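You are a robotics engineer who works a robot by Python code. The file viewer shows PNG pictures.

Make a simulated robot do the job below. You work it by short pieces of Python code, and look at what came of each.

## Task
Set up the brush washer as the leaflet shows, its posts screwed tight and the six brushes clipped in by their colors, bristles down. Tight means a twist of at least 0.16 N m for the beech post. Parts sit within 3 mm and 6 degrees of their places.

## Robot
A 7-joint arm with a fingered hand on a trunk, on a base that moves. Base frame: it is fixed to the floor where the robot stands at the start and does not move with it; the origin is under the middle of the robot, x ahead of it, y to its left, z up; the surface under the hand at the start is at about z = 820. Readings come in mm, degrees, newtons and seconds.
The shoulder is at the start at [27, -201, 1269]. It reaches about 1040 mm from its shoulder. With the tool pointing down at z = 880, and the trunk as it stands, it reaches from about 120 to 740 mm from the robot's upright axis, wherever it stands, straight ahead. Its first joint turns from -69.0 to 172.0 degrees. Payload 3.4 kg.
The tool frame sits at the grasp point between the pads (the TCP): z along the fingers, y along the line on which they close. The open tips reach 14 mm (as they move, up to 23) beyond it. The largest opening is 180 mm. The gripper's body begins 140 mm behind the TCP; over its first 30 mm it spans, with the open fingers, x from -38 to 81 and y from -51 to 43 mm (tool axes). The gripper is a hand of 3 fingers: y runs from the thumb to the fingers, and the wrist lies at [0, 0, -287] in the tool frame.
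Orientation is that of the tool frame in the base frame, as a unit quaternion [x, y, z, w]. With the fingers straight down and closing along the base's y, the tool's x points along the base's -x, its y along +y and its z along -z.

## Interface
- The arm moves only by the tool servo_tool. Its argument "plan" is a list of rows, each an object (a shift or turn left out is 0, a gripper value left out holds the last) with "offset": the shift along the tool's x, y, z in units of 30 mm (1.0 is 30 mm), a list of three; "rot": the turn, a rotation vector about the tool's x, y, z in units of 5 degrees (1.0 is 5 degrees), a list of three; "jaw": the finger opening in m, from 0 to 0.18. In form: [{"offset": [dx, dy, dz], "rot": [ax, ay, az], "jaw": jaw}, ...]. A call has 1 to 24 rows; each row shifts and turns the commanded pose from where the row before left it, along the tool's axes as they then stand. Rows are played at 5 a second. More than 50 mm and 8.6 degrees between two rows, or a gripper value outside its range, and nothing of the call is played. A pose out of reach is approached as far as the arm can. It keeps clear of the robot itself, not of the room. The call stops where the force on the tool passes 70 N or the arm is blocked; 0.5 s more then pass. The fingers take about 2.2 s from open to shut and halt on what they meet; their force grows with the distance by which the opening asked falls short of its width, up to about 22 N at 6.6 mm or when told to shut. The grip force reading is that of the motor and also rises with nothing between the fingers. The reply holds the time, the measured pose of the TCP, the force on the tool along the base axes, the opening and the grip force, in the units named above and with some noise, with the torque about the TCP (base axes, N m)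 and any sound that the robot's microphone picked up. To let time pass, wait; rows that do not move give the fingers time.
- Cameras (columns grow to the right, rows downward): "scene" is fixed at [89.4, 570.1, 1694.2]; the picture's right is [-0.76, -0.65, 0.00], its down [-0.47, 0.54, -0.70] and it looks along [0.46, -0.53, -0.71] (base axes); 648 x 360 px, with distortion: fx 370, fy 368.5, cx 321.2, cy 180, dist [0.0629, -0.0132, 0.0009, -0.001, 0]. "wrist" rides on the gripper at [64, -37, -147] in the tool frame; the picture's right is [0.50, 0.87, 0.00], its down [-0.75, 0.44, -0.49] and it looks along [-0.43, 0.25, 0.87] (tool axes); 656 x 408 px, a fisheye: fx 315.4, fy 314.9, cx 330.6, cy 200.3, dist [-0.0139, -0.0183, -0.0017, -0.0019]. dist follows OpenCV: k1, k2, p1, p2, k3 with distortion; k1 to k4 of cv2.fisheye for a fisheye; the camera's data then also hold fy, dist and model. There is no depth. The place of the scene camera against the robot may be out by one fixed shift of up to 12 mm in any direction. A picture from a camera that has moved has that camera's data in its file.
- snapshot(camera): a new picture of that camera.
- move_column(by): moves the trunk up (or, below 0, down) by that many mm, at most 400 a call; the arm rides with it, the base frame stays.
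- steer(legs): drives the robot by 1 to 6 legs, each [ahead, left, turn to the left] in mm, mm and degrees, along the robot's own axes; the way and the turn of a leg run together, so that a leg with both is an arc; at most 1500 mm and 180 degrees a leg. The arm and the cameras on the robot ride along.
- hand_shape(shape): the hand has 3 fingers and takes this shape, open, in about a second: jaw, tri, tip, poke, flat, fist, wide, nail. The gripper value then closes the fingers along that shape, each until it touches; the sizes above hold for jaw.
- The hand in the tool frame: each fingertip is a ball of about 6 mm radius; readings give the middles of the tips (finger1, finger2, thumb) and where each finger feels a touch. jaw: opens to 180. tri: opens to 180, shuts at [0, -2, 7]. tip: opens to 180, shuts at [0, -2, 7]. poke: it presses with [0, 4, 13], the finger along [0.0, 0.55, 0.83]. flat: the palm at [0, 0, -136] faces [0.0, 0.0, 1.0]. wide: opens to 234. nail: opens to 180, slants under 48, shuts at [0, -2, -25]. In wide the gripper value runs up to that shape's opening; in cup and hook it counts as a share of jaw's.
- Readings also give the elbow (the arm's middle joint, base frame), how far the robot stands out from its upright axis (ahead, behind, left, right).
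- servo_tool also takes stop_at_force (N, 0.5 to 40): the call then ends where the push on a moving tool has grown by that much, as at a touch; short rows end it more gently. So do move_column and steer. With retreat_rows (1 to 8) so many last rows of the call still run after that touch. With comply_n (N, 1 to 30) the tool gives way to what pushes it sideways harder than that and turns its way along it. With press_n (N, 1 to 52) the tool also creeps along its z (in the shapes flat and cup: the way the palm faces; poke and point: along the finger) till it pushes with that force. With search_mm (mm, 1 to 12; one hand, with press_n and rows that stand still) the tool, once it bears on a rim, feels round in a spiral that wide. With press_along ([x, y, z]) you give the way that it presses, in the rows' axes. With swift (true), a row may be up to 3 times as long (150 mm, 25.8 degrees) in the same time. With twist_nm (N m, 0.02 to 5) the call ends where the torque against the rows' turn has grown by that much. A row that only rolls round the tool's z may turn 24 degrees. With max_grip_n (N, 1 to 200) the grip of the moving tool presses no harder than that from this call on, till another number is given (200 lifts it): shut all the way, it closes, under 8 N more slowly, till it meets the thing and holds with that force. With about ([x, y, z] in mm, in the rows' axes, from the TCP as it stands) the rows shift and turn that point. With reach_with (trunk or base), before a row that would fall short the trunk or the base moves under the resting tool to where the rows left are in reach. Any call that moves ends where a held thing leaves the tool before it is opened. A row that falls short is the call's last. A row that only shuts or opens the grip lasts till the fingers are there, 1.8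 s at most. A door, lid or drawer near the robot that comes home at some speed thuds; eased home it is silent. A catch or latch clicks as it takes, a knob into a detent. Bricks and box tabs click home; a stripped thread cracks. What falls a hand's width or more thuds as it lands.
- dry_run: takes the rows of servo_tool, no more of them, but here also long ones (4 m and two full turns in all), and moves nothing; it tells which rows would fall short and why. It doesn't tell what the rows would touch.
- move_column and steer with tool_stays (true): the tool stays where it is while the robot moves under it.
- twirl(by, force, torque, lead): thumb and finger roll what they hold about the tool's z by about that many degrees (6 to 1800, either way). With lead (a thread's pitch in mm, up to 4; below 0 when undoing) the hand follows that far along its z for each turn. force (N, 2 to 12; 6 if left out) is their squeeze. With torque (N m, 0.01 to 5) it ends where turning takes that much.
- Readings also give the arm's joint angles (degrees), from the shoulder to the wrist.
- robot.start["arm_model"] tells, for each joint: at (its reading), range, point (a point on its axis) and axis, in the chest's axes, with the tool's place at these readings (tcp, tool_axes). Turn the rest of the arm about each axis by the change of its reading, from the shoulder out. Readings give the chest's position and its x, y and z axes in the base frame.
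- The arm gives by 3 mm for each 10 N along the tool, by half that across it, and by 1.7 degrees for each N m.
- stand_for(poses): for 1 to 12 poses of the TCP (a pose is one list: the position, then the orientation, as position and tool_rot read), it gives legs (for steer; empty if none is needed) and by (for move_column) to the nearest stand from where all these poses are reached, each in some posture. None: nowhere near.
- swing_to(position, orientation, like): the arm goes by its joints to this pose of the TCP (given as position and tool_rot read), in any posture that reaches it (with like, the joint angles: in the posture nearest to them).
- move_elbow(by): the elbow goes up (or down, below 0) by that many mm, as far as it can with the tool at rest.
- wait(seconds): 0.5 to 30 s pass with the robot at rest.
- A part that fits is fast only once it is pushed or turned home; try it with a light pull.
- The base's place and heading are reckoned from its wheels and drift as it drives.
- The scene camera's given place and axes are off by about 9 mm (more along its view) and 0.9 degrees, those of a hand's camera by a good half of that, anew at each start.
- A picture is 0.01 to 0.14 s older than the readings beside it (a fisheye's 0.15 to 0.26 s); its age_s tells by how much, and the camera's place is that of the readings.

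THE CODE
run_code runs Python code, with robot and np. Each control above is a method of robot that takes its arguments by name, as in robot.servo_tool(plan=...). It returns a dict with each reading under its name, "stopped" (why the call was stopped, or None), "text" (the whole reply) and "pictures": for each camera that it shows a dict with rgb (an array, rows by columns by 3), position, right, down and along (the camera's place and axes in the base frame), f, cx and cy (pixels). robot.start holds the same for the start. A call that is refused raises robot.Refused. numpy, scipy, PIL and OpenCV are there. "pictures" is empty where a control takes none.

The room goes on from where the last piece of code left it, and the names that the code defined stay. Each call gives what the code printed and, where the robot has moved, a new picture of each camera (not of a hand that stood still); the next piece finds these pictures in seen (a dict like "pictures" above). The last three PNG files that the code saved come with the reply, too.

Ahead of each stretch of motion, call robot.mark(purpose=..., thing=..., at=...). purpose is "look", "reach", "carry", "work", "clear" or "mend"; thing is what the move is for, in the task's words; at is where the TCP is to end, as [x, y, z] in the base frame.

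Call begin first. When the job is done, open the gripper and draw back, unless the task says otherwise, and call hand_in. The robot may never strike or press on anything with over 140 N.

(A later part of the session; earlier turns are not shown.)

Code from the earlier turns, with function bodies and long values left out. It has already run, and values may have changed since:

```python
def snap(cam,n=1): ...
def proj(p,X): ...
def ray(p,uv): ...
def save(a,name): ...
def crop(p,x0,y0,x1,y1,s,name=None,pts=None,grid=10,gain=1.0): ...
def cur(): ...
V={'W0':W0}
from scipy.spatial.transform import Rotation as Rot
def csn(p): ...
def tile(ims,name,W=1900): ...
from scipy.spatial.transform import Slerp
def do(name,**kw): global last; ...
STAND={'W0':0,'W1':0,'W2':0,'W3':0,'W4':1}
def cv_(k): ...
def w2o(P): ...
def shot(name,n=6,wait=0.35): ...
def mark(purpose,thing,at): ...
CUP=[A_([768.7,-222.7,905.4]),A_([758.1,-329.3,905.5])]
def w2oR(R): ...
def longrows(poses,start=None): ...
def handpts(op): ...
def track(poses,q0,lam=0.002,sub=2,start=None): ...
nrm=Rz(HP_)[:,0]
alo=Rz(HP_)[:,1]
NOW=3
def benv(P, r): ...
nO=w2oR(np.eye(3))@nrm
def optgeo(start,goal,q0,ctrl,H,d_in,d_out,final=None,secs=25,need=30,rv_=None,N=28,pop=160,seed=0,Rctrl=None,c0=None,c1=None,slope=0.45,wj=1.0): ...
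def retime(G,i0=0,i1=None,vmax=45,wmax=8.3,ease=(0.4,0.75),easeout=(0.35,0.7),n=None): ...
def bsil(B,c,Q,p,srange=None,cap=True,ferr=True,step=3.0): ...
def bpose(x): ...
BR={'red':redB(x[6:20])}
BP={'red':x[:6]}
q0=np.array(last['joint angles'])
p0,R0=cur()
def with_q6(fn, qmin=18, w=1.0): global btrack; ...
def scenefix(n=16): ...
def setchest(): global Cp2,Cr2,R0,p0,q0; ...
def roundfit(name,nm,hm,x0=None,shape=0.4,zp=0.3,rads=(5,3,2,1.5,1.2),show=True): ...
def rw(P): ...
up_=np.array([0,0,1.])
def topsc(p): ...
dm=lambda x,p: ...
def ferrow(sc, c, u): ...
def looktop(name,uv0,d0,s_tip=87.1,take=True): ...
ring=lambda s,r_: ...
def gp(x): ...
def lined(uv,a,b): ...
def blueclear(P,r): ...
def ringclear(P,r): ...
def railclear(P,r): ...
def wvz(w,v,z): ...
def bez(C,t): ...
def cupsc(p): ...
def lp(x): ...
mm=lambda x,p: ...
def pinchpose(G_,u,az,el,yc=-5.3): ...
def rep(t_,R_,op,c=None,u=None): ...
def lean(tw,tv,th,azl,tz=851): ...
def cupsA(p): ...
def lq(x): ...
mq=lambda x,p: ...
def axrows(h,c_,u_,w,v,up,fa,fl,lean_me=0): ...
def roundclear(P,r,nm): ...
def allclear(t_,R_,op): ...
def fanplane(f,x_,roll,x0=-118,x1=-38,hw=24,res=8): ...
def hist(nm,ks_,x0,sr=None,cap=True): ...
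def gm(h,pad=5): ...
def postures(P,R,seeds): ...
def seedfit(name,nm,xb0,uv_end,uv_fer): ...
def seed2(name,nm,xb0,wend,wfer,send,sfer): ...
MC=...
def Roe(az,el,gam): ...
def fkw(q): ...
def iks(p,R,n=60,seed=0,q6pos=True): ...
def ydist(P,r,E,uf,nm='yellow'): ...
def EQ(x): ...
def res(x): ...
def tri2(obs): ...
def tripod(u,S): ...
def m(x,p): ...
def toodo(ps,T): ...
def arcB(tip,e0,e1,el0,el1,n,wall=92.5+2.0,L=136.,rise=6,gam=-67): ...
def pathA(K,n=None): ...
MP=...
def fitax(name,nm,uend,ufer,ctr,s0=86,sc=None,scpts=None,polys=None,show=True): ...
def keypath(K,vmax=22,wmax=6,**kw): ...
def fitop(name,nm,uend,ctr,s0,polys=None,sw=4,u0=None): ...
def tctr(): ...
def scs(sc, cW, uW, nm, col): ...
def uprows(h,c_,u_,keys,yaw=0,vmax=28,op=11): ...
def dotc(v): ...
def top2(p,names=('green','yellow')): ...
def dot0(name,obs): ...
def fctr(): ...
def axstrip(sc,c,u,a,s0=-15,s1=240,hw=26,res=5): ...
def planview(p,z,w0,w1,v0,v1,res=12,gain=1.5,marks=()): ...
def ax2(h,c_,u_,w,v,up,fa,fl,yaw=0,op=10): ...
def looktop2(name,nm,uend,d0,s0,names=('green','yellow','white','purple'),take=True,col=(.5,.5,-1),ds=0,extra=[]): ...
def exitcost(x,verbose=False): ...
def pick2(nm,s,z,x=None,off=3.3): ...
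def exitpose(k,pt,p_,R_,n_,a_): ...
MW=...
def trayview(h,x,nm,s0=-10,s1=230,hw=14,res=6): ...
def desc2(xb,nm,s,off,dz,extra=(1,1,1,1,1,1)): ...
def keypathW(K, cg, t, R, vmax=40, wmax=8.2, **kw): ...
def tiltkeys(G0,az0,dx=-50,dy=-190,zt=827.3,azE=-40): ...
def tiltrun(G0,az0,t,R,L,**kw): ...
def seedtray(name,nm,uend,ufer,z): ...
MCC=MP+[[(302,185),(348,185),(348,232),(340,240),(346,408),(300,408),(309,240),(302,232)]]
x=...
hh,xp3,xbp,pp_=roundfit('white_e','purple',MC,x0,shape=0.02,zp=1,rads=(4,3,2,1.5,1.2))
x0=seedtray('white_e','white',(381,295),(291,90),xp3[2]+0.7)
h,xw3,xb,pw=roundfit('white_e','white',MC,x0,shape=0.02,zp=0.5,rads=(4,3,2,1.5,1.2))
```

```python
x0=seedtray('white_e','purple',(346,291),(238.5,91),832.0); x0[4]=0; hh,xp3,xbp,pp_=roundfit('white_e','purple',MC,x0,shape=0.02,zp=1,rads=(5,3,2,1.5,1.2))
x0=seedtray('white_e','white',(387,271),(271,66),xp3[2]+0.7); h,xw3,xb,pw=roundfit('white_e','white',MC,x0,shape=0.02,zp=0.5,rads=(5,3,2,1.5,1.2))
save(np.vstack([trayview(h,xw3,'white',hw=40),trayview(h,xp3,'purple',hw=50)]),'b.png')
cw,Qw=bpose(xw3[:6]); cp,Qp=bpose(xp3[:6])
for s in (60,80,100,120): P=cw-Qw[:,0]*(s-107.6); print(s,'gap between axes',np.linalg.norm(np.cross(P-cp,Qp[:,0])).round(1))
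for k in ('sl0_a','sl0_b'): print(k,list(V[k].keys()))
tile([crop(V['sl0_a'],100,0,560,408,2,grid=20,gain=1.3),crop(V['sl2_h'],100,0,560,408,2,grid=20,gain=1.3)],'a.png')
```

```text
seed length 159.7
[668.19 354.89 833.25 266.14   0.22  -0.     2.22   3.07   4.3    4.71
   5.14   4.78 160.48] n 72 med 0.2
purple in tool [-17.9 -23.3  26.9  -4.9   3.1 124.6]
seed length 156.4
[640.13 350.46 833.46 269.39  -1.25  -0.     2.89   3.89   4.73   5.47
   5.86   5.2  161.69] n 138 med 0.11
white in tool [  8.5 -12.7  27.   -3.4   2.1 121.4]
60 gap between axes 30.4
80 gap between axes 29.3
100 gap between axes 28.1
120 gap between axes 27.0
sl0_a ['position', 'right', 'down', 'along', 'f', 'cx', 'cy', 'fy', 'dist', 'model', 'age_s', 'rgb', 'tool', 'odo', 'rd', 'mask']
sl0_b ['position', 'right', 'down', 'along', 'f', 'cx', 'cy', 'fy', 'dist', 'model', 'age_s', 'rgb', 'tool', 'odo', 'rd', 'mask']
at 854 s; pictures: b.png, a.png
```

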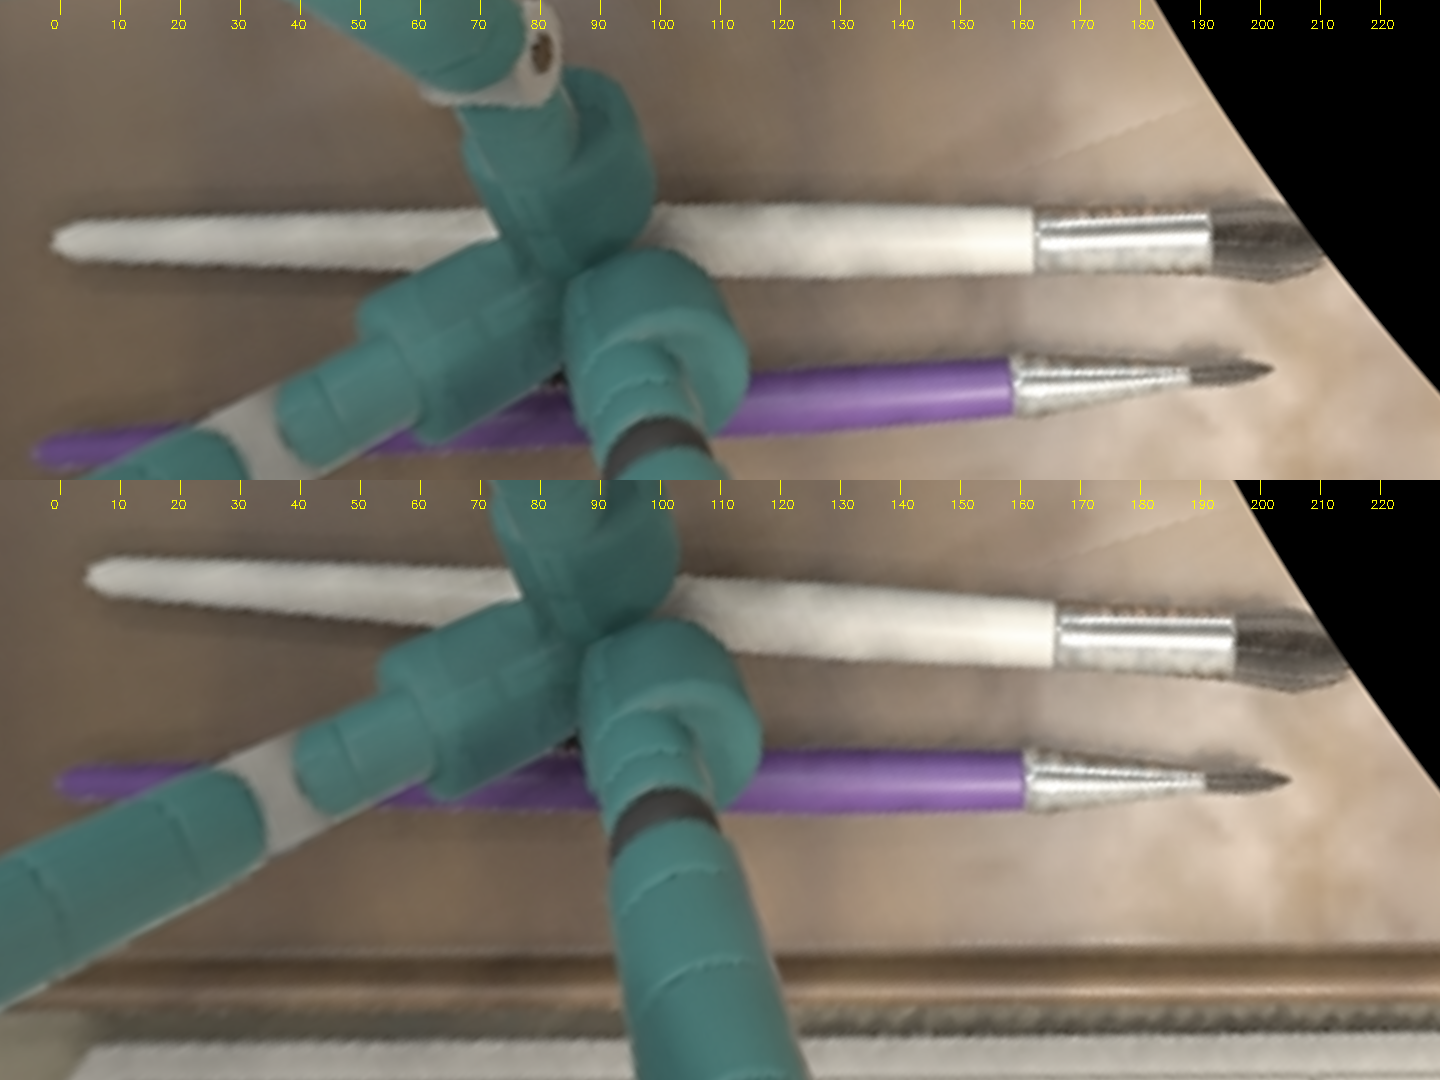

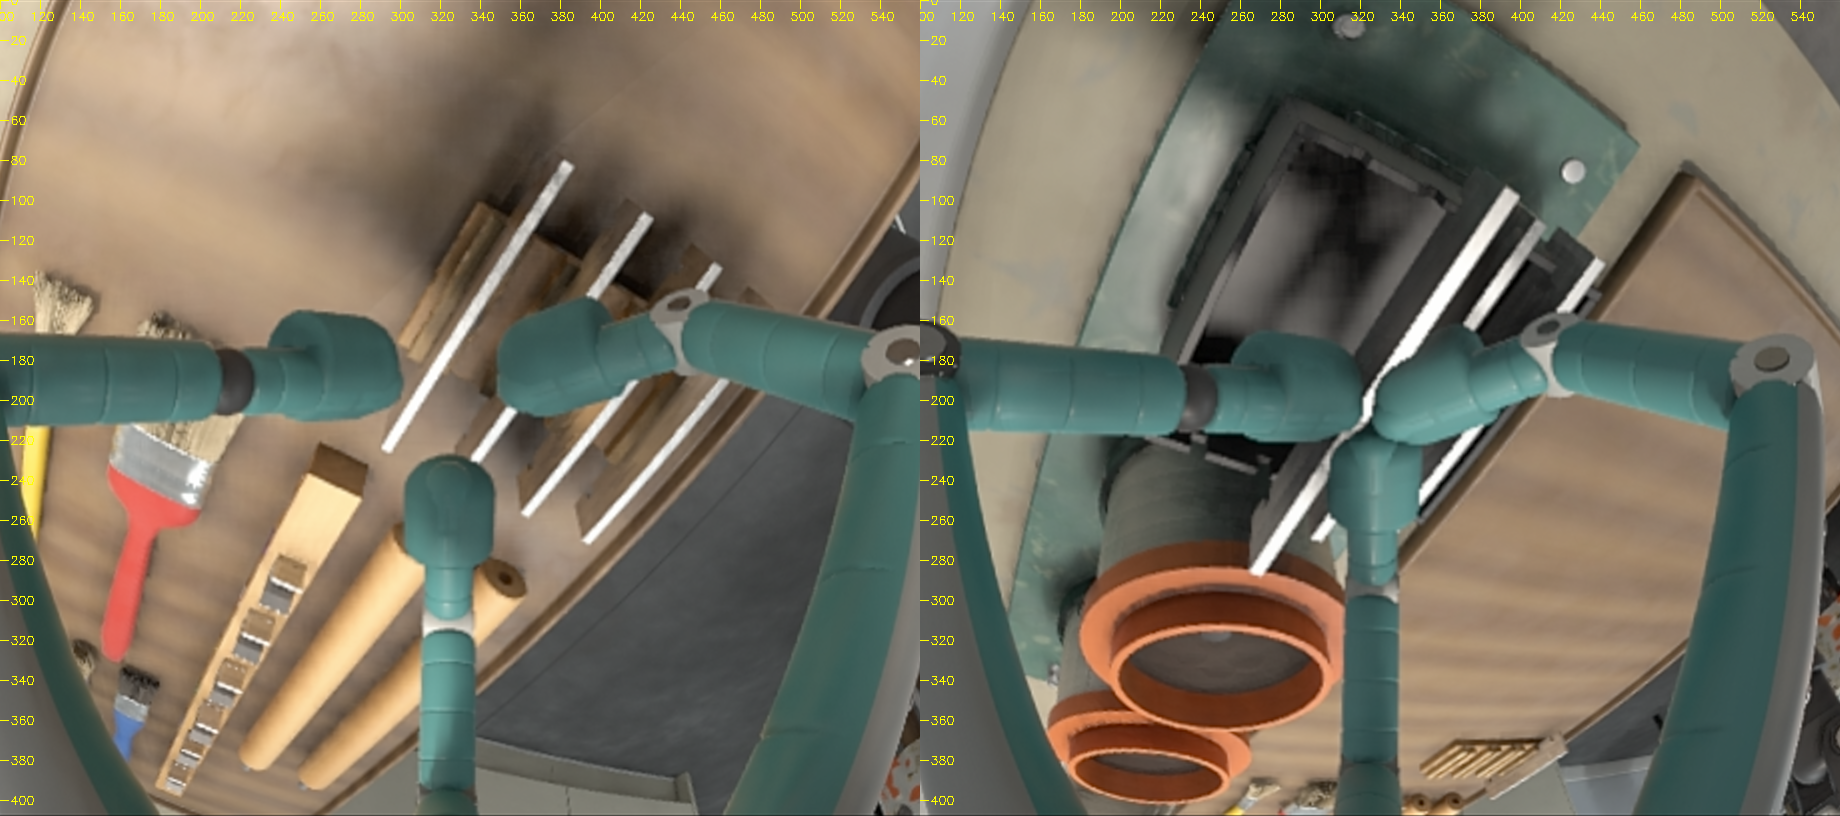

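```python
BP['white']=xw3[:6].copy(); BP['purple']=xp3[:6].copy(); setchest(); t,R=h['T']
def pick3(nm,s,z,yc=-4.3):
    c,Q=bpose(BP[nm]); uf=-Q[:,0]; az=np.degrees(np.arctan2(uf[1],uf[0])); Rg=Roe(az,-90,0); tg=c+uf*(s-BR[nm]['a'])-Rg[:,1]*yc; tg[2]=z; return tg,Rg
tg,Rg=pick3('white',100,864); sl=Slerp([0,1],Rot.from_matrix([R,Rg])); fs=np.cumsum([.06,.11,.14,.14,.14,.14,.13,.09,.05])
ps=[(t+(tg-t)*f+[0,0,5*np.sin(np.pi*f)+3*(1-f)],sl(min(f,1)).as_matrix()) for f in fs]; Q_,e=track(toodo(ps,(t,R)),q0); print(Q_[-1].round(0),e)
rows=longrows(ps,(t,R)); rows[1]['jaw']=0.023
mark('mend','white brush',w2o(tg))
r=do('servo_tool',plan=rows,max_grip_n=6)
h=shot('white_f',14,wait=0.5)
pts=np.vstack([proj(h,np.vstack(bsil(BR[n],*bpose(BP[n]),h,srange=(6,155),step=5))) for n in ('white','purple')])
crop(h,170,0,500,340,3.2,'a.png',grid=20,gain=1.2,pts=pts)
```

```text
[  69.  -12.  -69.   51. -123.   94.   53.] 0.00037183050816578465
t 856.8 stopped: None | pos [635.1, 359.6, 862.9] z [-0.    -0.003 -1.   ] y [-1.     0.008 -0.   ] F [-0.2, 0.5, -0.3] T [0.02, -0.03, 0.0] open 21.0 gf 0.1
   q [69.4, -12.0, -70.2, 50.8, -122.2, 94.1, 53.9] tips [[15.7, 9.7, 7.2], [-15.0, 8.6, 7.8], [0.1, -18.0, 6.7]]
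    {"joints allow a turn about the tool's z of": [130.0, -220.0]}
at 857 s; pictures: scene, wrist, a.png
```

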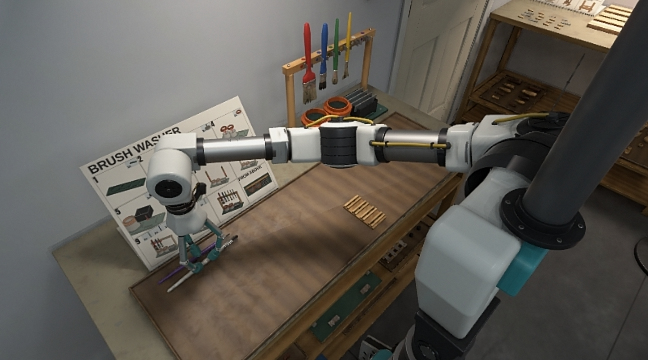

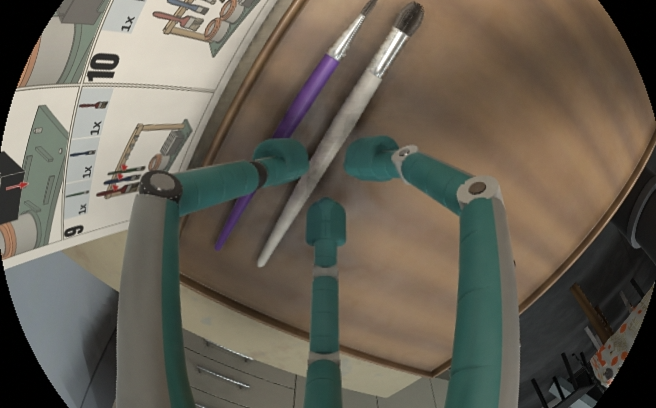

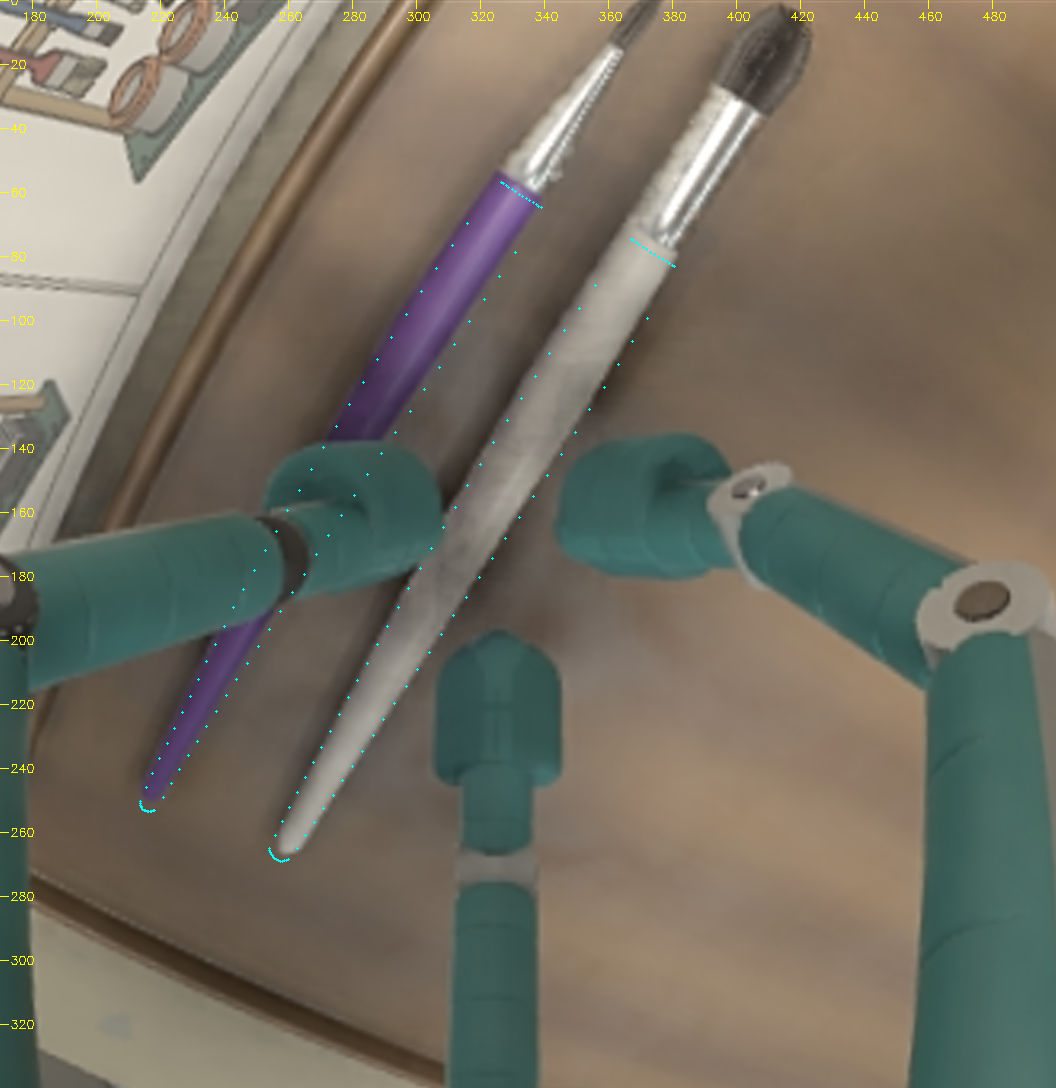

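```python
x0=seedtray('white_f','white',(260,265),(375,75),833.4); h,xw4,xb,pw=roundfit('white_f','white',MW,x0,shape=0.02,zp=1.5,rads=(5,3,2,1.5,1.2))
def intool3(h,x,nm):
    c,Q=bpose(x[:6]); t,R=h['T']; uT=-R.T@Q[:,0]; cT=R.T@(c-t); s=-cT[0]/uT[0]; P=cT+uT*s; yaw=np.degrees(np.arctan2(uT[1],uT[0])); print('at x=0: s %.1f y %.1f z %.1f yaw %.1f'%(BR[nm]['a']+s,P[1],P[2],yaw)); return BR[nm]['a']+s,P,yaw
s_,P,yaw=intool3(h,xw4,'white')
def desc3(s_,P,yaw,s,yc,dz,extra=(1,1,0.7,0.7,0.7,0.7,0.7,0.7)):
    d=np.array([s-s_,P[1]-yc,0]); return [{'offset':((d*f+[0,0,dz*k])/30).tolist(),'rot':[0,0,yaw*f/5]} for f,k in zip((.6,.4,0,0,0),(.2,.3,.25,.16,.09))]+[{'offset':[0,0,e/30]} for e in extra]
save(trayview(h,xw4,'white'),'b.png')
rows=desc3(s_,P,yaw,101,-4.3,P[2]-7.2-2.5)
mark('mend','white brush',cur()[0]-[0,0,24])
r=do('servo_tool',plan=rows,stop_at_force=2.5)
h=shot('white_g',14,wait=0.4)
crop(h,170,0,500,340,3.2,'a.png',grid=20,gain=1.2)
```

```text
seed length 157.7
[640.88 348.13 832.86 270.24  -1.48   0.     2.89   3.88   4.73   5.48
   5.88   5.2  161.69] n 169 med 0.18
white in tool [  7.1  -4.8  30.9   1.9  -0.1 179.2]
at x=0: s 100.5 y -4.7 z 31.1 yaw -0.8
t 859.4 stopped: stopped in row 10: the force on the tool changed by as much as was asked; the commanded pose now lies on the row's line, as far along as the tool got | pos [635.6, 360.1, 840.2] z [-0.003 -0.003 -1.   ] y [-1.    -0.007  0.003] F [0.1, -0.1, 0.2] T [0.0, 0.02, -0.02] open 22.0 gf 0.0
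   q [68.0, -12.4, -71.2, 48.8, -122.8, 91.8, 51.9] tips [[15.8, 9.3, 8.3], [-16.7, 9.0, 8.3], [0.1, -18.0, 6.7]]
    {'touch': [None, [-16.6, 7.4, 14.5], None], "joints allow a turn about the tool's z of": [130.0, -220.0], 'stopped in row 10': "the force on the tool changed by as much as was asked; the commanded pose now lies on the row's line, as far along as the tool got"}
at 859 s; pictures: scene, wrist, b.png, a.png
```

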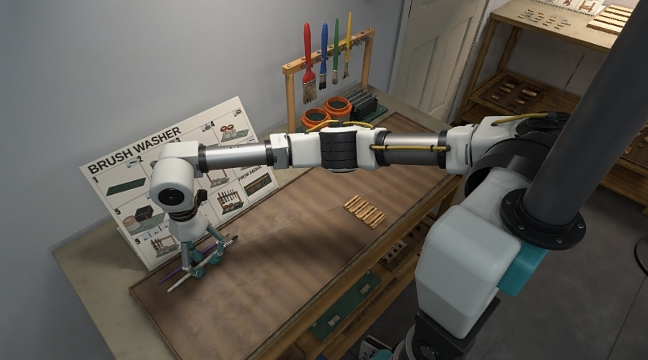

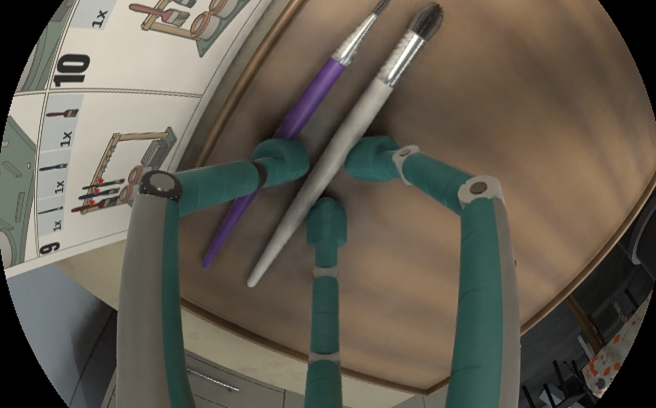

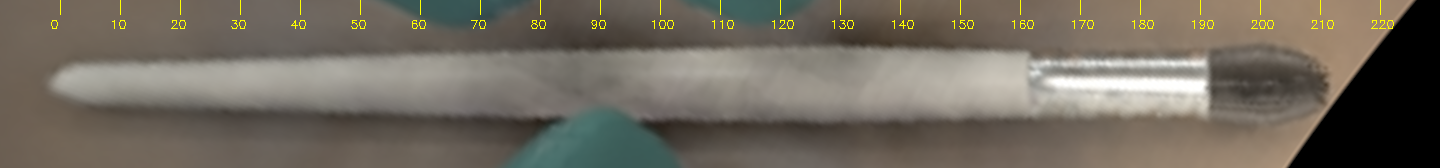

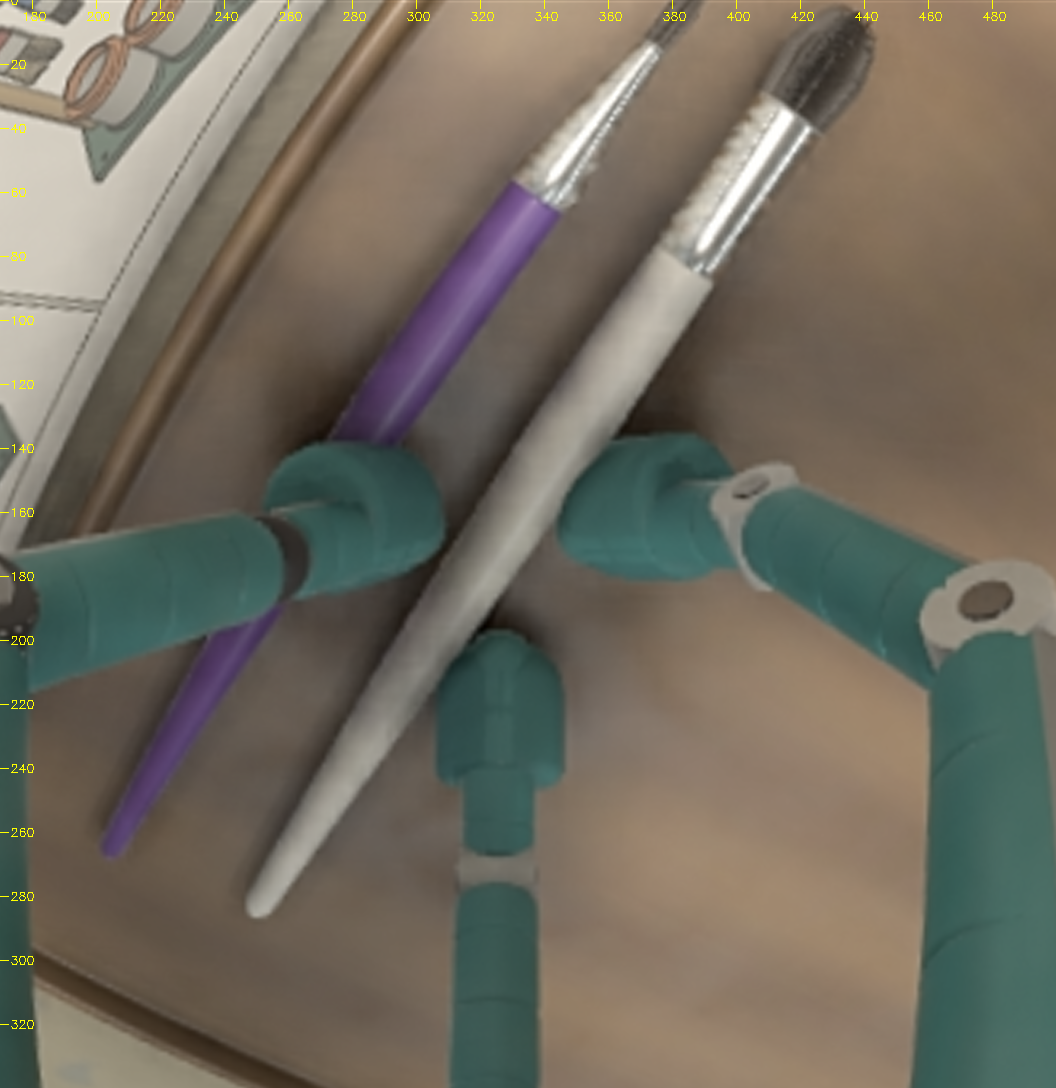

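```python
x0=seedtray('white_g','white',(251,283),(384,81),832.5); h,xw5,xb,pw=roundfit('white_g','white',MW,x0,shape=0.02,zp=1.5,rads=(5,3,2,1.5,1.2)); s_,P,yaw=intool3(h,xw5,'white')
dy=float(np.clip(P[1]+3.6,-1.5,1.5)); print('dy',dy)
mark('mend','white brush',cur()[0]-[0,0,2])
r=do('servo_tool',plan=[{'offset':[0,dy/30,0],'jaw':0.017}]+[{'offset':[0,0,0.6/30]}]*6,stop_at_force=2.5)
h=shot('white_h',10,wait=0.4)
x0=xw5[:6].copy(); h,xw6,xb,pw=roundfit('white_h','white',MCC,x0,shape=0.02,zp=1.5,rads=(5,3,2,1.5,1.2)); s_,P,yaw=intool3(h,xw6,'white')
crop(h,220,0,460,320,3.2,'a.png',grid=20,gain=1.2)
```

```text
seed length 156.4
[641.46 350.78 832.25 269.25  -1.49   0.     2.89   3.89   4.73   5.48
   5.88   5.21 161.69] n 160 med 0.13
white in tool [   6.8   -4.1    7.1   -2.2   -0.  -178.9]
at x=0: s 100.8 y -4.3 z 7.2 yaw 1.1
dy -0.6737650703026525
t 861.7 stopped: stopped in row 7: the force on the tool changed by as much as was asked; the commanded pose now lies on the row's line, as far along as the tool got | pos [633.6, 359.5, 837.9] z [-0.003 -0.003 -1.   ] y [-1.    -0.008  0.003] F [0.3, 0.0, 0.8] T [0.0, 0.02, -0.03] open 16.7 gf 0.8
   q [67.9, -12.2, -71.3, 49.2, -122.8, 91.8, 52.2] tips [[10.9, 7.7, 6.9], [-11.2, 7.2, 6.4], [0.4, -14.7, 6.8]]
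    {'touch': [None, [-10.9, 1.0, 7.0], [-0.8, -12.5, 10.6]], "joints allow a turn about the tool's z of": [130.0, -220.0], 'stopped in row 7': "the force on the tool changed by as much as was asked; the commanded pose now lies on the row's line, as far along as the tool got"}
[641.88 348.56 832.28 271.56  -1.92   0.     2.89   3.89   4.73   5.47
   5.88   5.21 161.69] n 138 med 0.19
white in tool [  7.1  -5.3   5.8   2.7  -0.2 178.8]
at x=0: s 100.4 y -5.2 z 6.0 yaw -1.2
at 862 s; pictures: scene, wrist, a.png
```

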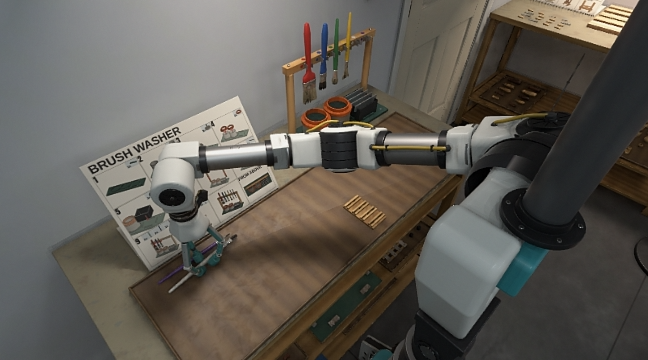

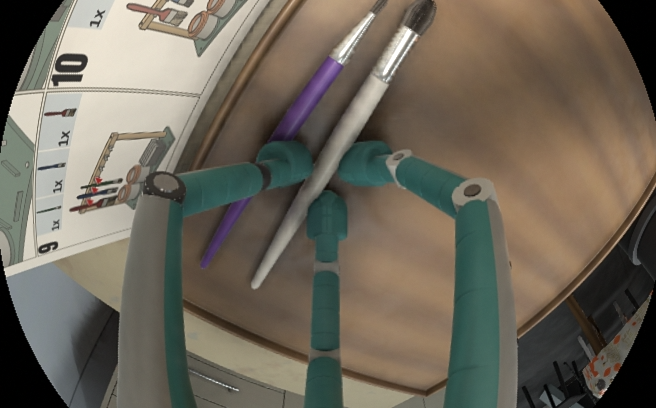

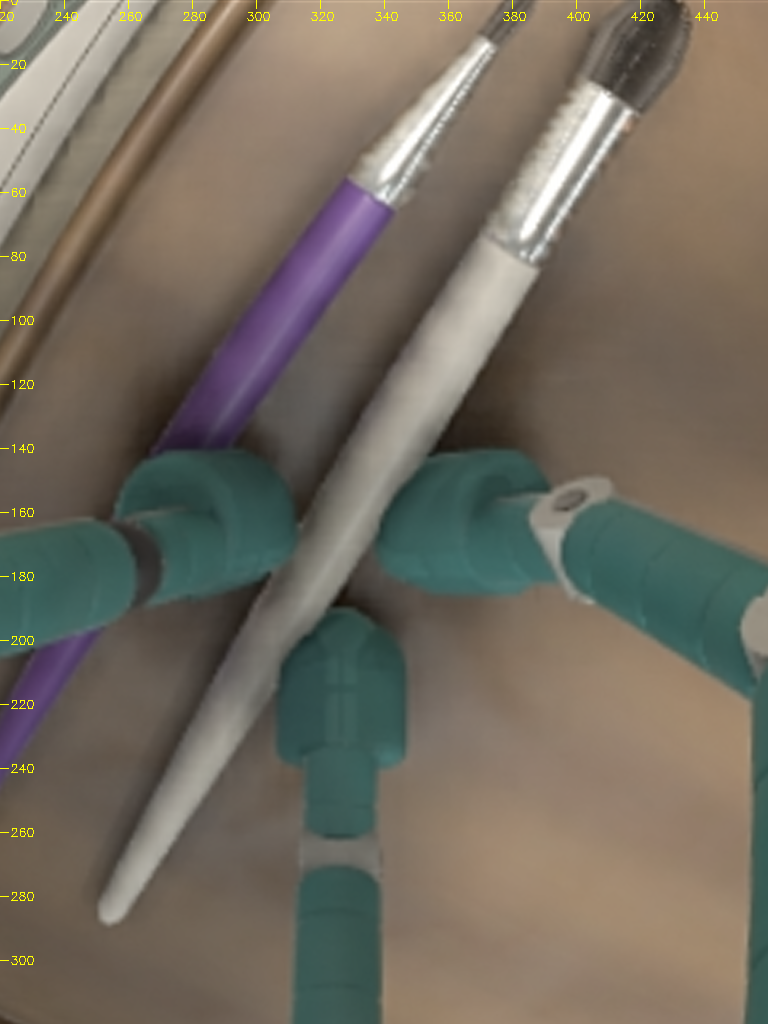

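```python
setchest(); t,R=h['T']; cB=CUP[1][:2]; print(rw(CUP[1]),rw(CUP[0]))
def sidepose(tip,th,azl,az,L,cg):
    # tip: world; lean th toward me, turned azl to the left; hand's azimuth az; x toward the bristles
    d=-nrm*np.cos(np.radians(azl))+alo*np.sin(np.radians(azl)); u=d*np.sin(np.radians(th))+up_*np.cos(np.radians(th)); zh=np.array([np.cos(np.radians(az)),np.sin(np.radians(az)),0]); z=zh-up_*(zh@u)/u[2]; z/=np.linalg.norm(z)
    Rg=np.stack([-u,np.cross(z,-u),z],1); return tip+u*L-Rg@cg,Rg
cg=np.array([0,-4.,6.3]); LW=111
def carry3(t,R,tg,Rg,L,Lt,secs=60,need=40):
    (Pg,Rgo),=toodo([(tg,Rg)],(t,R)); Pg=w2o(tg); Rgo=w2oR(Rg)
    H=np.vstack([handpts(14)[::2],[np.r_[cg+[x,0,0],6] for x in np.linspace(-Lt,L,9)]])
    ctrl=[p0+(Pg-p0)*s+np.array([-60,0,35])*np.sin(np.pi*s) for s in (.15,.38,.62,.85)]
    G=with_q6(lambda:optgeo((p0,R0),(Pg,Rgo),q0,ctrl,H,np.array([0,0,55.]),-nO*45+[0,0,20],final=lambda Q:np.maximum(0,30-Q[:,5])**2,secs=secs,need=need,slope=0.5),qmin=20)
    for vm,wm in ((40,7.5),(44,8),(47,8.4)):
        ps=retime(G,wmax=wm,vmax=vm,ease=(0.15,0.4,0.75),easeout=(0.25,0.55,0.85))
        if len(ps)<=24: break
    Q_,e=track(ps,q0); print(len(ps),'rows',e)
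    for (p,R_),q in zip(ps,Q_[1:]): print(p.round(0),R_[:,2].round(2),'tip',(p+R_@(cg+[L,0,0])).round(0),q.round(0))
    rows=longrows(ps[:24],(p0,R0)); print(robot.dry_run(plan=rows)['text'][:30]); return ps,rows
tg,Rg=sidepose(wvz(68,12,940),8,20,33,LW,cg); print(rw(tg),Rg.round(2))
tf,Rf=sidepose(wvz(61,12,854),12,20,33,LW,cg); H=handpts(30); P=tf+H[:,:3]@Rf.T; print('final: ring',ringclear(P,H[:,3]).min().round(1),'lowest',(P[:,2]-H[:,3]).min().round(0),'wrist',(tf-Rf[:,2]*287).round(0),allclear(tf,Rf,30))
ps,rows=carry3(t,R,tg,Rg,LW,102)
```

```text
[ 44.9   7.9 905.5] [ 45.  114.2 905.4]
[  89.9   16.5 1049. ] [[ 0.13 -0.53  0.84]
 [-0.06  0.84  0.54]
 [-0.99 -0.12  0.07]]
final: ring 4.5 lowest 868.0 wrist [ 475. -469.  930.] {'blue': np.float64(52.2), 'rail': np.float64(112.7), 'green': np.float64(27.6), 'yellow': np.float64(35.1)}
gens 81 cost 558
len 752 turn 109; clear [-2. 11. 21. 28. 35. 41. 42. 42. 41. 40. 40. 45. 47. 49. 61. 61. 45. 43.
 40. 43. 40. 40. 40. 37. 30. 23. 15.  9.] arm 104.0 
  end [[15.0, 36.0, 16.0, 64.0, -57.0, 65.0, -8.0], [13.0, 43.0, 5.0, 66.0, -42.0, 58.0, -13.0]] maxstep 4.0 margin 11.0 min|q6| 58.0 err 0.0 elbow [ 182. -268.  986.]
23 rows 0.0014545083024836126
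[634. 358. 844.] [-0. -0. -1.] tip [639. 248. 837.] [  68.  -11.  -71.   50. -122.   92.   52.]
[637. 350. 857.] [-0.    0.02 -1.  ] tip [641. 239. 848.] [  68.   -9.  -70.   53. -121.   93.   52.]
[643. 328. 875.] [-0.    0.07 -1.  ] tip [646. 218. 860.] [  68.   -4.  -68.   58. -119.   93.   53.]
[653. 295. 894.] [-0.    0.15 -0.99] tip [654. 186. 872.] [  68.    2.  -65.   64. -116.   93.   52.]
[662. 261. 912.] [ 0.    0.23 -0.97] tip [661. 155. 881.] [  66.    9.  -62.   69. -113.   92.   50.]
[670. 227. 929.] [ 0.02  0.3  -0.95] tip [667. 123. 889.] [  65.   15.  -58.   73. -110.   91.   48.]
[676. 192. 945.] [ 0.04  0.38 -0.92] tip [672.  92. 897.] [  63.   20.  -54.   76. -107.   89.   45.]
[682. 157. 961.] [ 0.07  0.45 -0.89] tip [676.  61. 905.] [  61.   26.  -51.   79. -103.   87.   43.]
[687. 122. 978.] [ 0.12  0.52 -0.85] tip [680.  31. 914.] [  58.   31.  -46.   82. -100.   85.   41.]
[691.  86. 993.] [ 0.17  0.58 -0.8 ] tip [684.   1. 922.] [ 55.  36. -42.  83. -96.  82.  38.]
[ 695.   51. 1009.] [ 0.22  0.63 -0.75] tip [687. -29. 931.] [ 52.  40. -38.  84. -92.  80.  35.]
[ 699.   15. 1024.] [ 0.28  0.67 -0.69] tip [692. -58. 940.] [ 48.  43. -34.  84. -88.  77.  31.]
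[ 703.  -21. 1038.] [ 0.33  0.7  -0.63] tip [696. -88. 949.] [ 45.  46. -29.  84. -83.  75.  27.]
[ 707.  -58. 1051.] [ 0.39  0.73 -0.56] tip [ 701. -118.  958.] [ 41.  49. -25.  82. -79.  73.  23.]
[ 710.  -95. 1063.] [ 0.45  0.74 -0.5 ] tip [ 706. -149.  965.] [ 37.  51. -20.  81. -74.  71.  19.]
[ 711. -132. 1072.] [ 0.51  0.75 -0.42] tip [ 711. -180.  972.] [ 32.  52. -15.  79. -70.  69.  14.]
[ 712. -170. 1079.] [ 0.58  0.74 -0.34] tip [ 714. -211.  976.] [ 28.  52. -10.  77. -66.  68.  10.]
[ 711. -208. 1082.] [ 0.64  0.72 -0.26] tip [ 717. -242.  976.] [ 23.  51.  -4.  75. -62.  66.   5.]
[ 708. -243. 1079.] [ 0.7   0.69 -0.16] tip [ 718. -270.  972.] [ 19.  49.   2.  73. -58.  65.   1.]
[ 705. -274. 1072.] [ 0.76  0.64 -0.07] tip [ 719. -293.  964.] [ 15.  46.   7.  71. -55.  63.  -3.]
[ 704. -297. 1063.] [0.81 0.59 0.01] tip [ 722. -309.  954.] [ 13.  42.  10.  69. -52.  62.  -7.]
[ 707. -310. 1054.] [0.83 0.56 0.06] tip [ 728. -318.  945.] [ 13.  40.  12.  67. -51.  61.  -9.]
[ 714. -314. 1049.] [0.84 0.55 0.07] tip [ 735. -320.  940.] [ 14.  39.  11.  65. -50.  62. -10.]
every row is in reach
fingerti
at 862 s; pictures: scene, wrist
```

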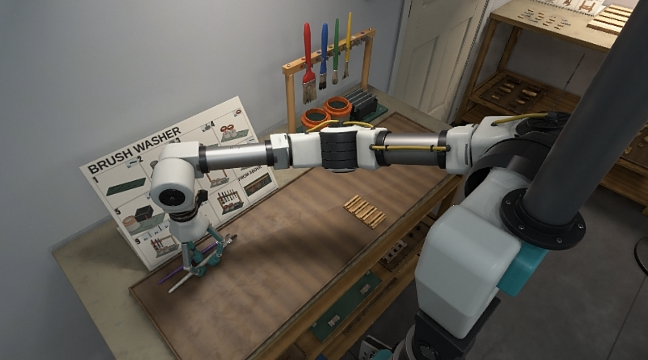

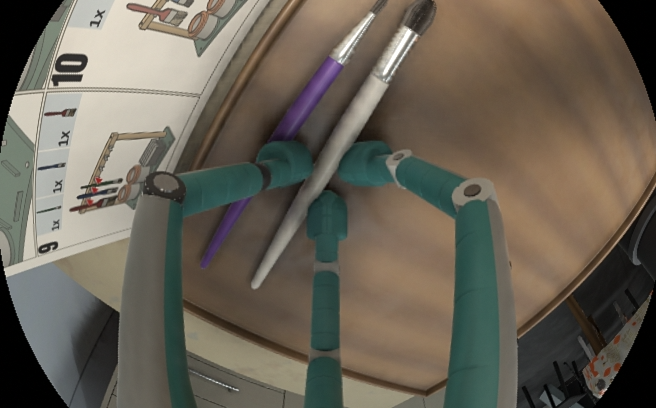

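```python
def bendpath(ps,dx=-62,dz=-12):
    P=np.array([p for p,_ in ps]); s=np.r_[0,np.cumsum(np.linalg.norm(np.diff(P,axis=0),axis=1))]; s/=s[-1]; f=np.sin(np.pi*s**1.2)**1.3
    return [(p+np.array([dx,0,dz])*a,R_) for (p,R_),a in zip(ps,f)]
ps2=bendpath(ps); Q_,e=track(ps2,q0); rows=longrows(ps2,(p0,R0)); H=np.vstack([handpts(14)[::2],[np.r_[cg+[x,0,0],6] for x in np.linspace(-102,111,9)]])
print(e,Q_[:,5].min(),Q_[-1].round(0),'max row',max(np.linalg.norm(r_['offset'])*30 for r_ in rows),[benv(p+H[:,:3]@R_.T,H[:,3]).min().round(0) for p,R_ in ps2]); dr=robot.dry_run(plan=rows)['text'][:22]; print(dr)
mark('mend','white brush',cur()[0])
r=do('servo_tool',plan=[{'offset':[0,0,0.5/30],'jaw':0.0115},{},{}],max_grip_n=6)
h=shot('white_i',3,wait=0.1)
crop(h,220,0,460,320,3.2,'a.png',grid=20,gain=1.2)
```

```text
0.0011133891049947833 59.68768388773665 [ 13.  41.   8.  65. -47.  60. -12.] max row 40.193103752307245 [np.float64(-10.0), np.float64(3.0), np.float64(19.0), np.float64(29.0), np.float64(36.0), np.float64(43.0), np.float64(50.0), np.float64(56.0), np.float64(63.0), np.float64(71.0), np.float64(79.0), np.float64(87.0), np.float64(96.0), np.float64(105.0), np.float64(97.0), np.float64(90.0), np.float64(81.0), np.float64(68.0), np.float64(37.0), np.float64(31.0), np.float64(22.0), np.float64(14.0), np.float64(9.0)]
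every row is in reach

t 862.5 stopped: None | pos [633.6, 359.3, 837.9] z [-0.003 -0.003 -1.   ] y [-1.    -0.007  0.003] F [0.3, -0.8, 0.0] T [0.01, -0.02, -0.01] open 13.7 gf 6.0
   q [67.9, -12.2, -71.3, 49.2, -122.7, 91.8, 52.2] tips [[5.7, 5.9, 6.2], [-5.7, 5.6, 4.6], [-0.8, -12.5, 6.9]]
    {'mean force': [0.07, 0.23, 0.57], 'touch': [[4.8, 2.6, 6.4], [-4.6, 2.6, 7.1], [0.3, -9.3, 7.4]], "joints allow a turn about the tool's z of": [130.0, -220.0]}
at 863 s; pictures: scene, wrist, a.png
```

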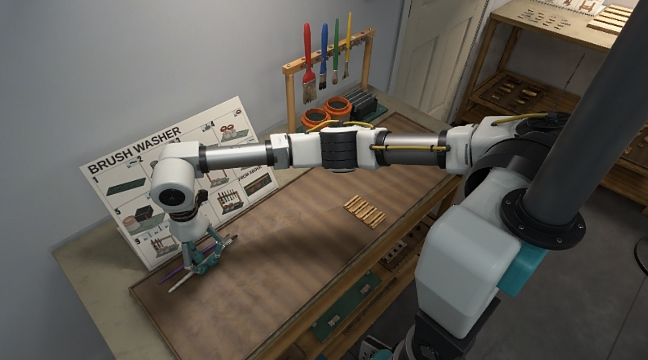

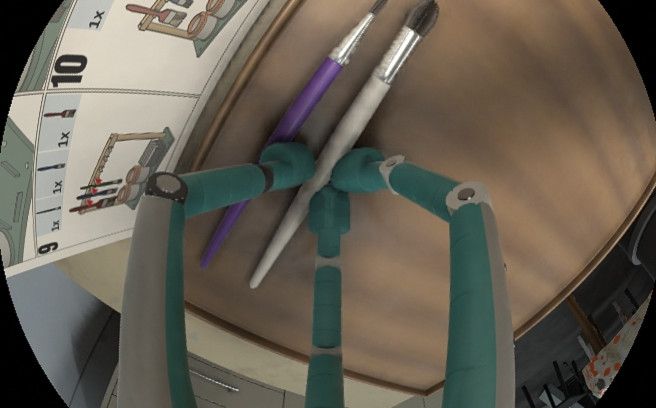

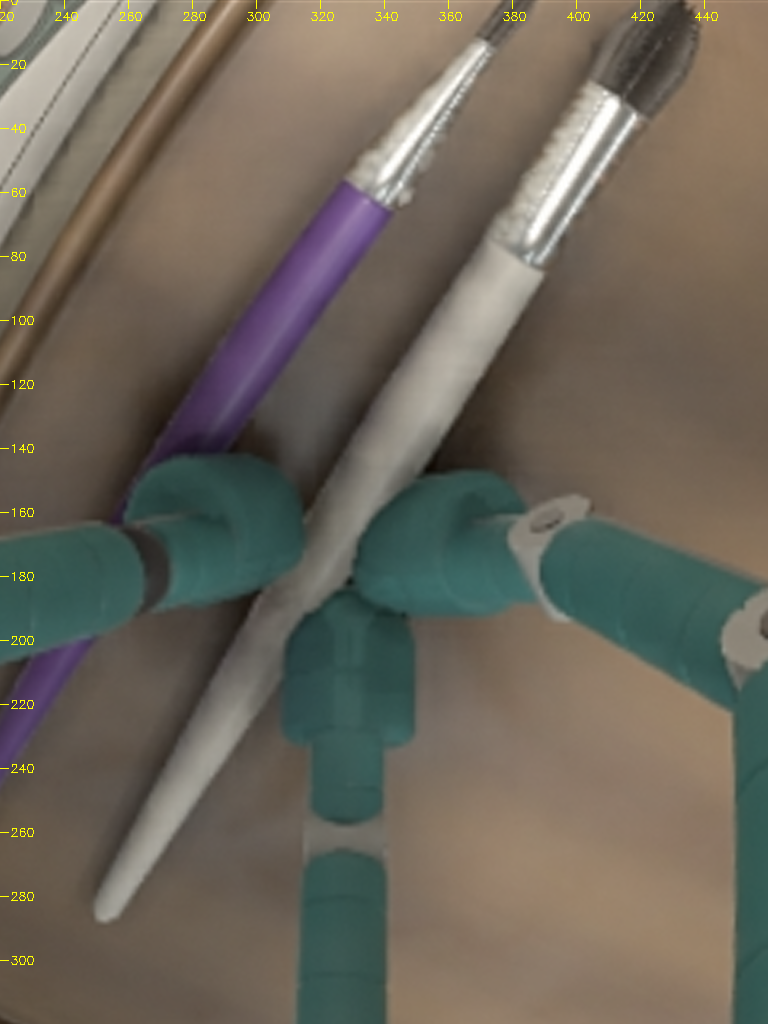

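```python
mark('carry','white brush',ps2[-1][0])
r=do('servo_tool',plan=rows)
h=shot('white_j',2,wait=0.25); V['white_j']['sc']=csn(snap('scene',2))
tile([crop(h,150,0,560,408,2.4,grid=20,gain=1.3),crop(V['white_j']['sc'],310,20,400,130,8,gain=1.4)],'a.png')
```

```text
t 866.8 stopped: stopped in row 20: the held thing left the tool; the commanded pose is now the measured one | pos [681.1, -197.1, 1074.3] z [ 0.622  0.73  -0.284] y [-0.783  0.587 -0.205] F [-0.6, 1.0, 0.4] T [-0.04, -0.03, -0.05] open 11.7 gf 0.0
   q [16.0, 55.8, -3.8, 83.3, -58.3, 61.7, 6.1] tips [[10.1, 5.8, 6.7], [-10.5, 5.7, 7.1], [-0.3, -11.4, 7.1]]
    {"joints allow a turn about the tool's z of": [190.0, -180.0], 'heard': 'thud', 'stopped in row 20': 'the held thing left the tool; the commanded pose is now the measured one'}
at 867 s; pictures: scene, wrist, a.png
```

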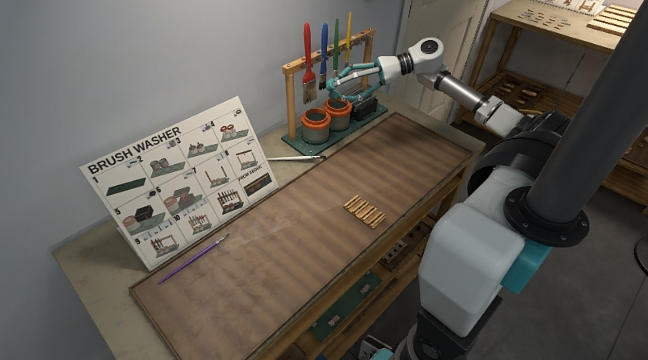

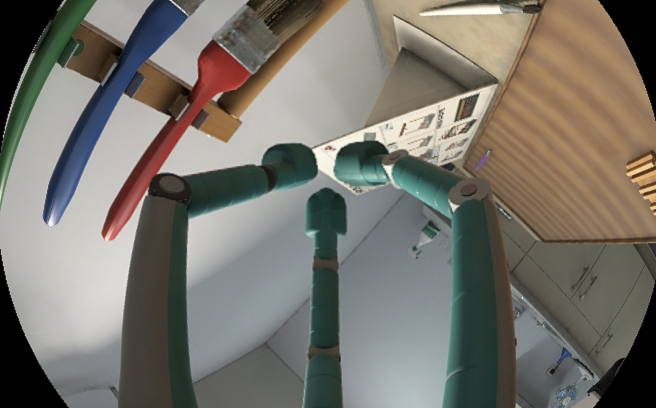

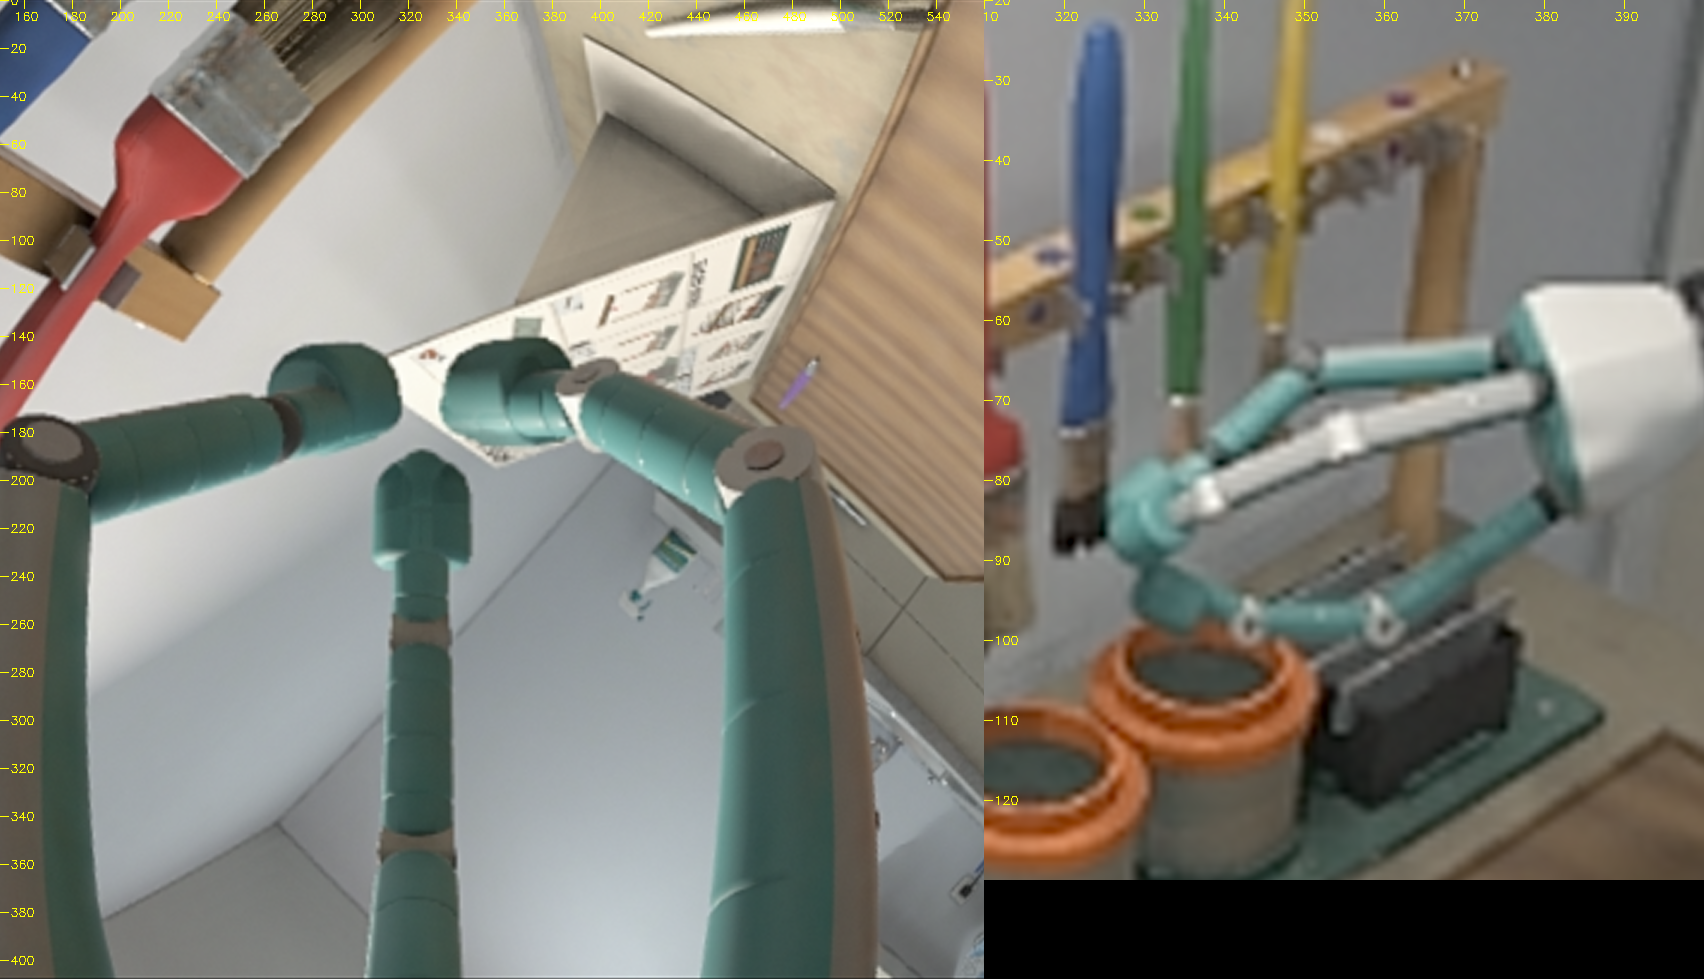

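```python
r=do('wait',seconds=0.6)
h=shot('white_k',14,wait=0.3); sc=V['white_k']['sc']=scenefix(24)
tile([crop(h,380,0,600,120,5,grid=10,gain=1.2),crop(sc,250,125,350,195,11,gain=1.3)],'a.png')
```

```text
t 867.8 stopped: None | pos [680.1, -197.3, 1073.3] z [ 0.618  0.731 -0.288] y [-0.786  0.584 -0.203] F [-1.0, -0.4, 0.2] T [0.0, 0.03, 0.03] open 12.1 gf 0.1
   q [16.2, 56.0, -4.1, 83.3, -58.4, 61.9, 6.3] tips [[10.1, 5.8, 6.7], [-10.5, 5.7, 7.1], [-0.3, -11.4, 7.1]]
    {'mean force': [-0.17, 0.06, 0.15]}
scene shift [ 0.5  -1.44]
at 868 s; pictures: scene, wrist, a.png
```

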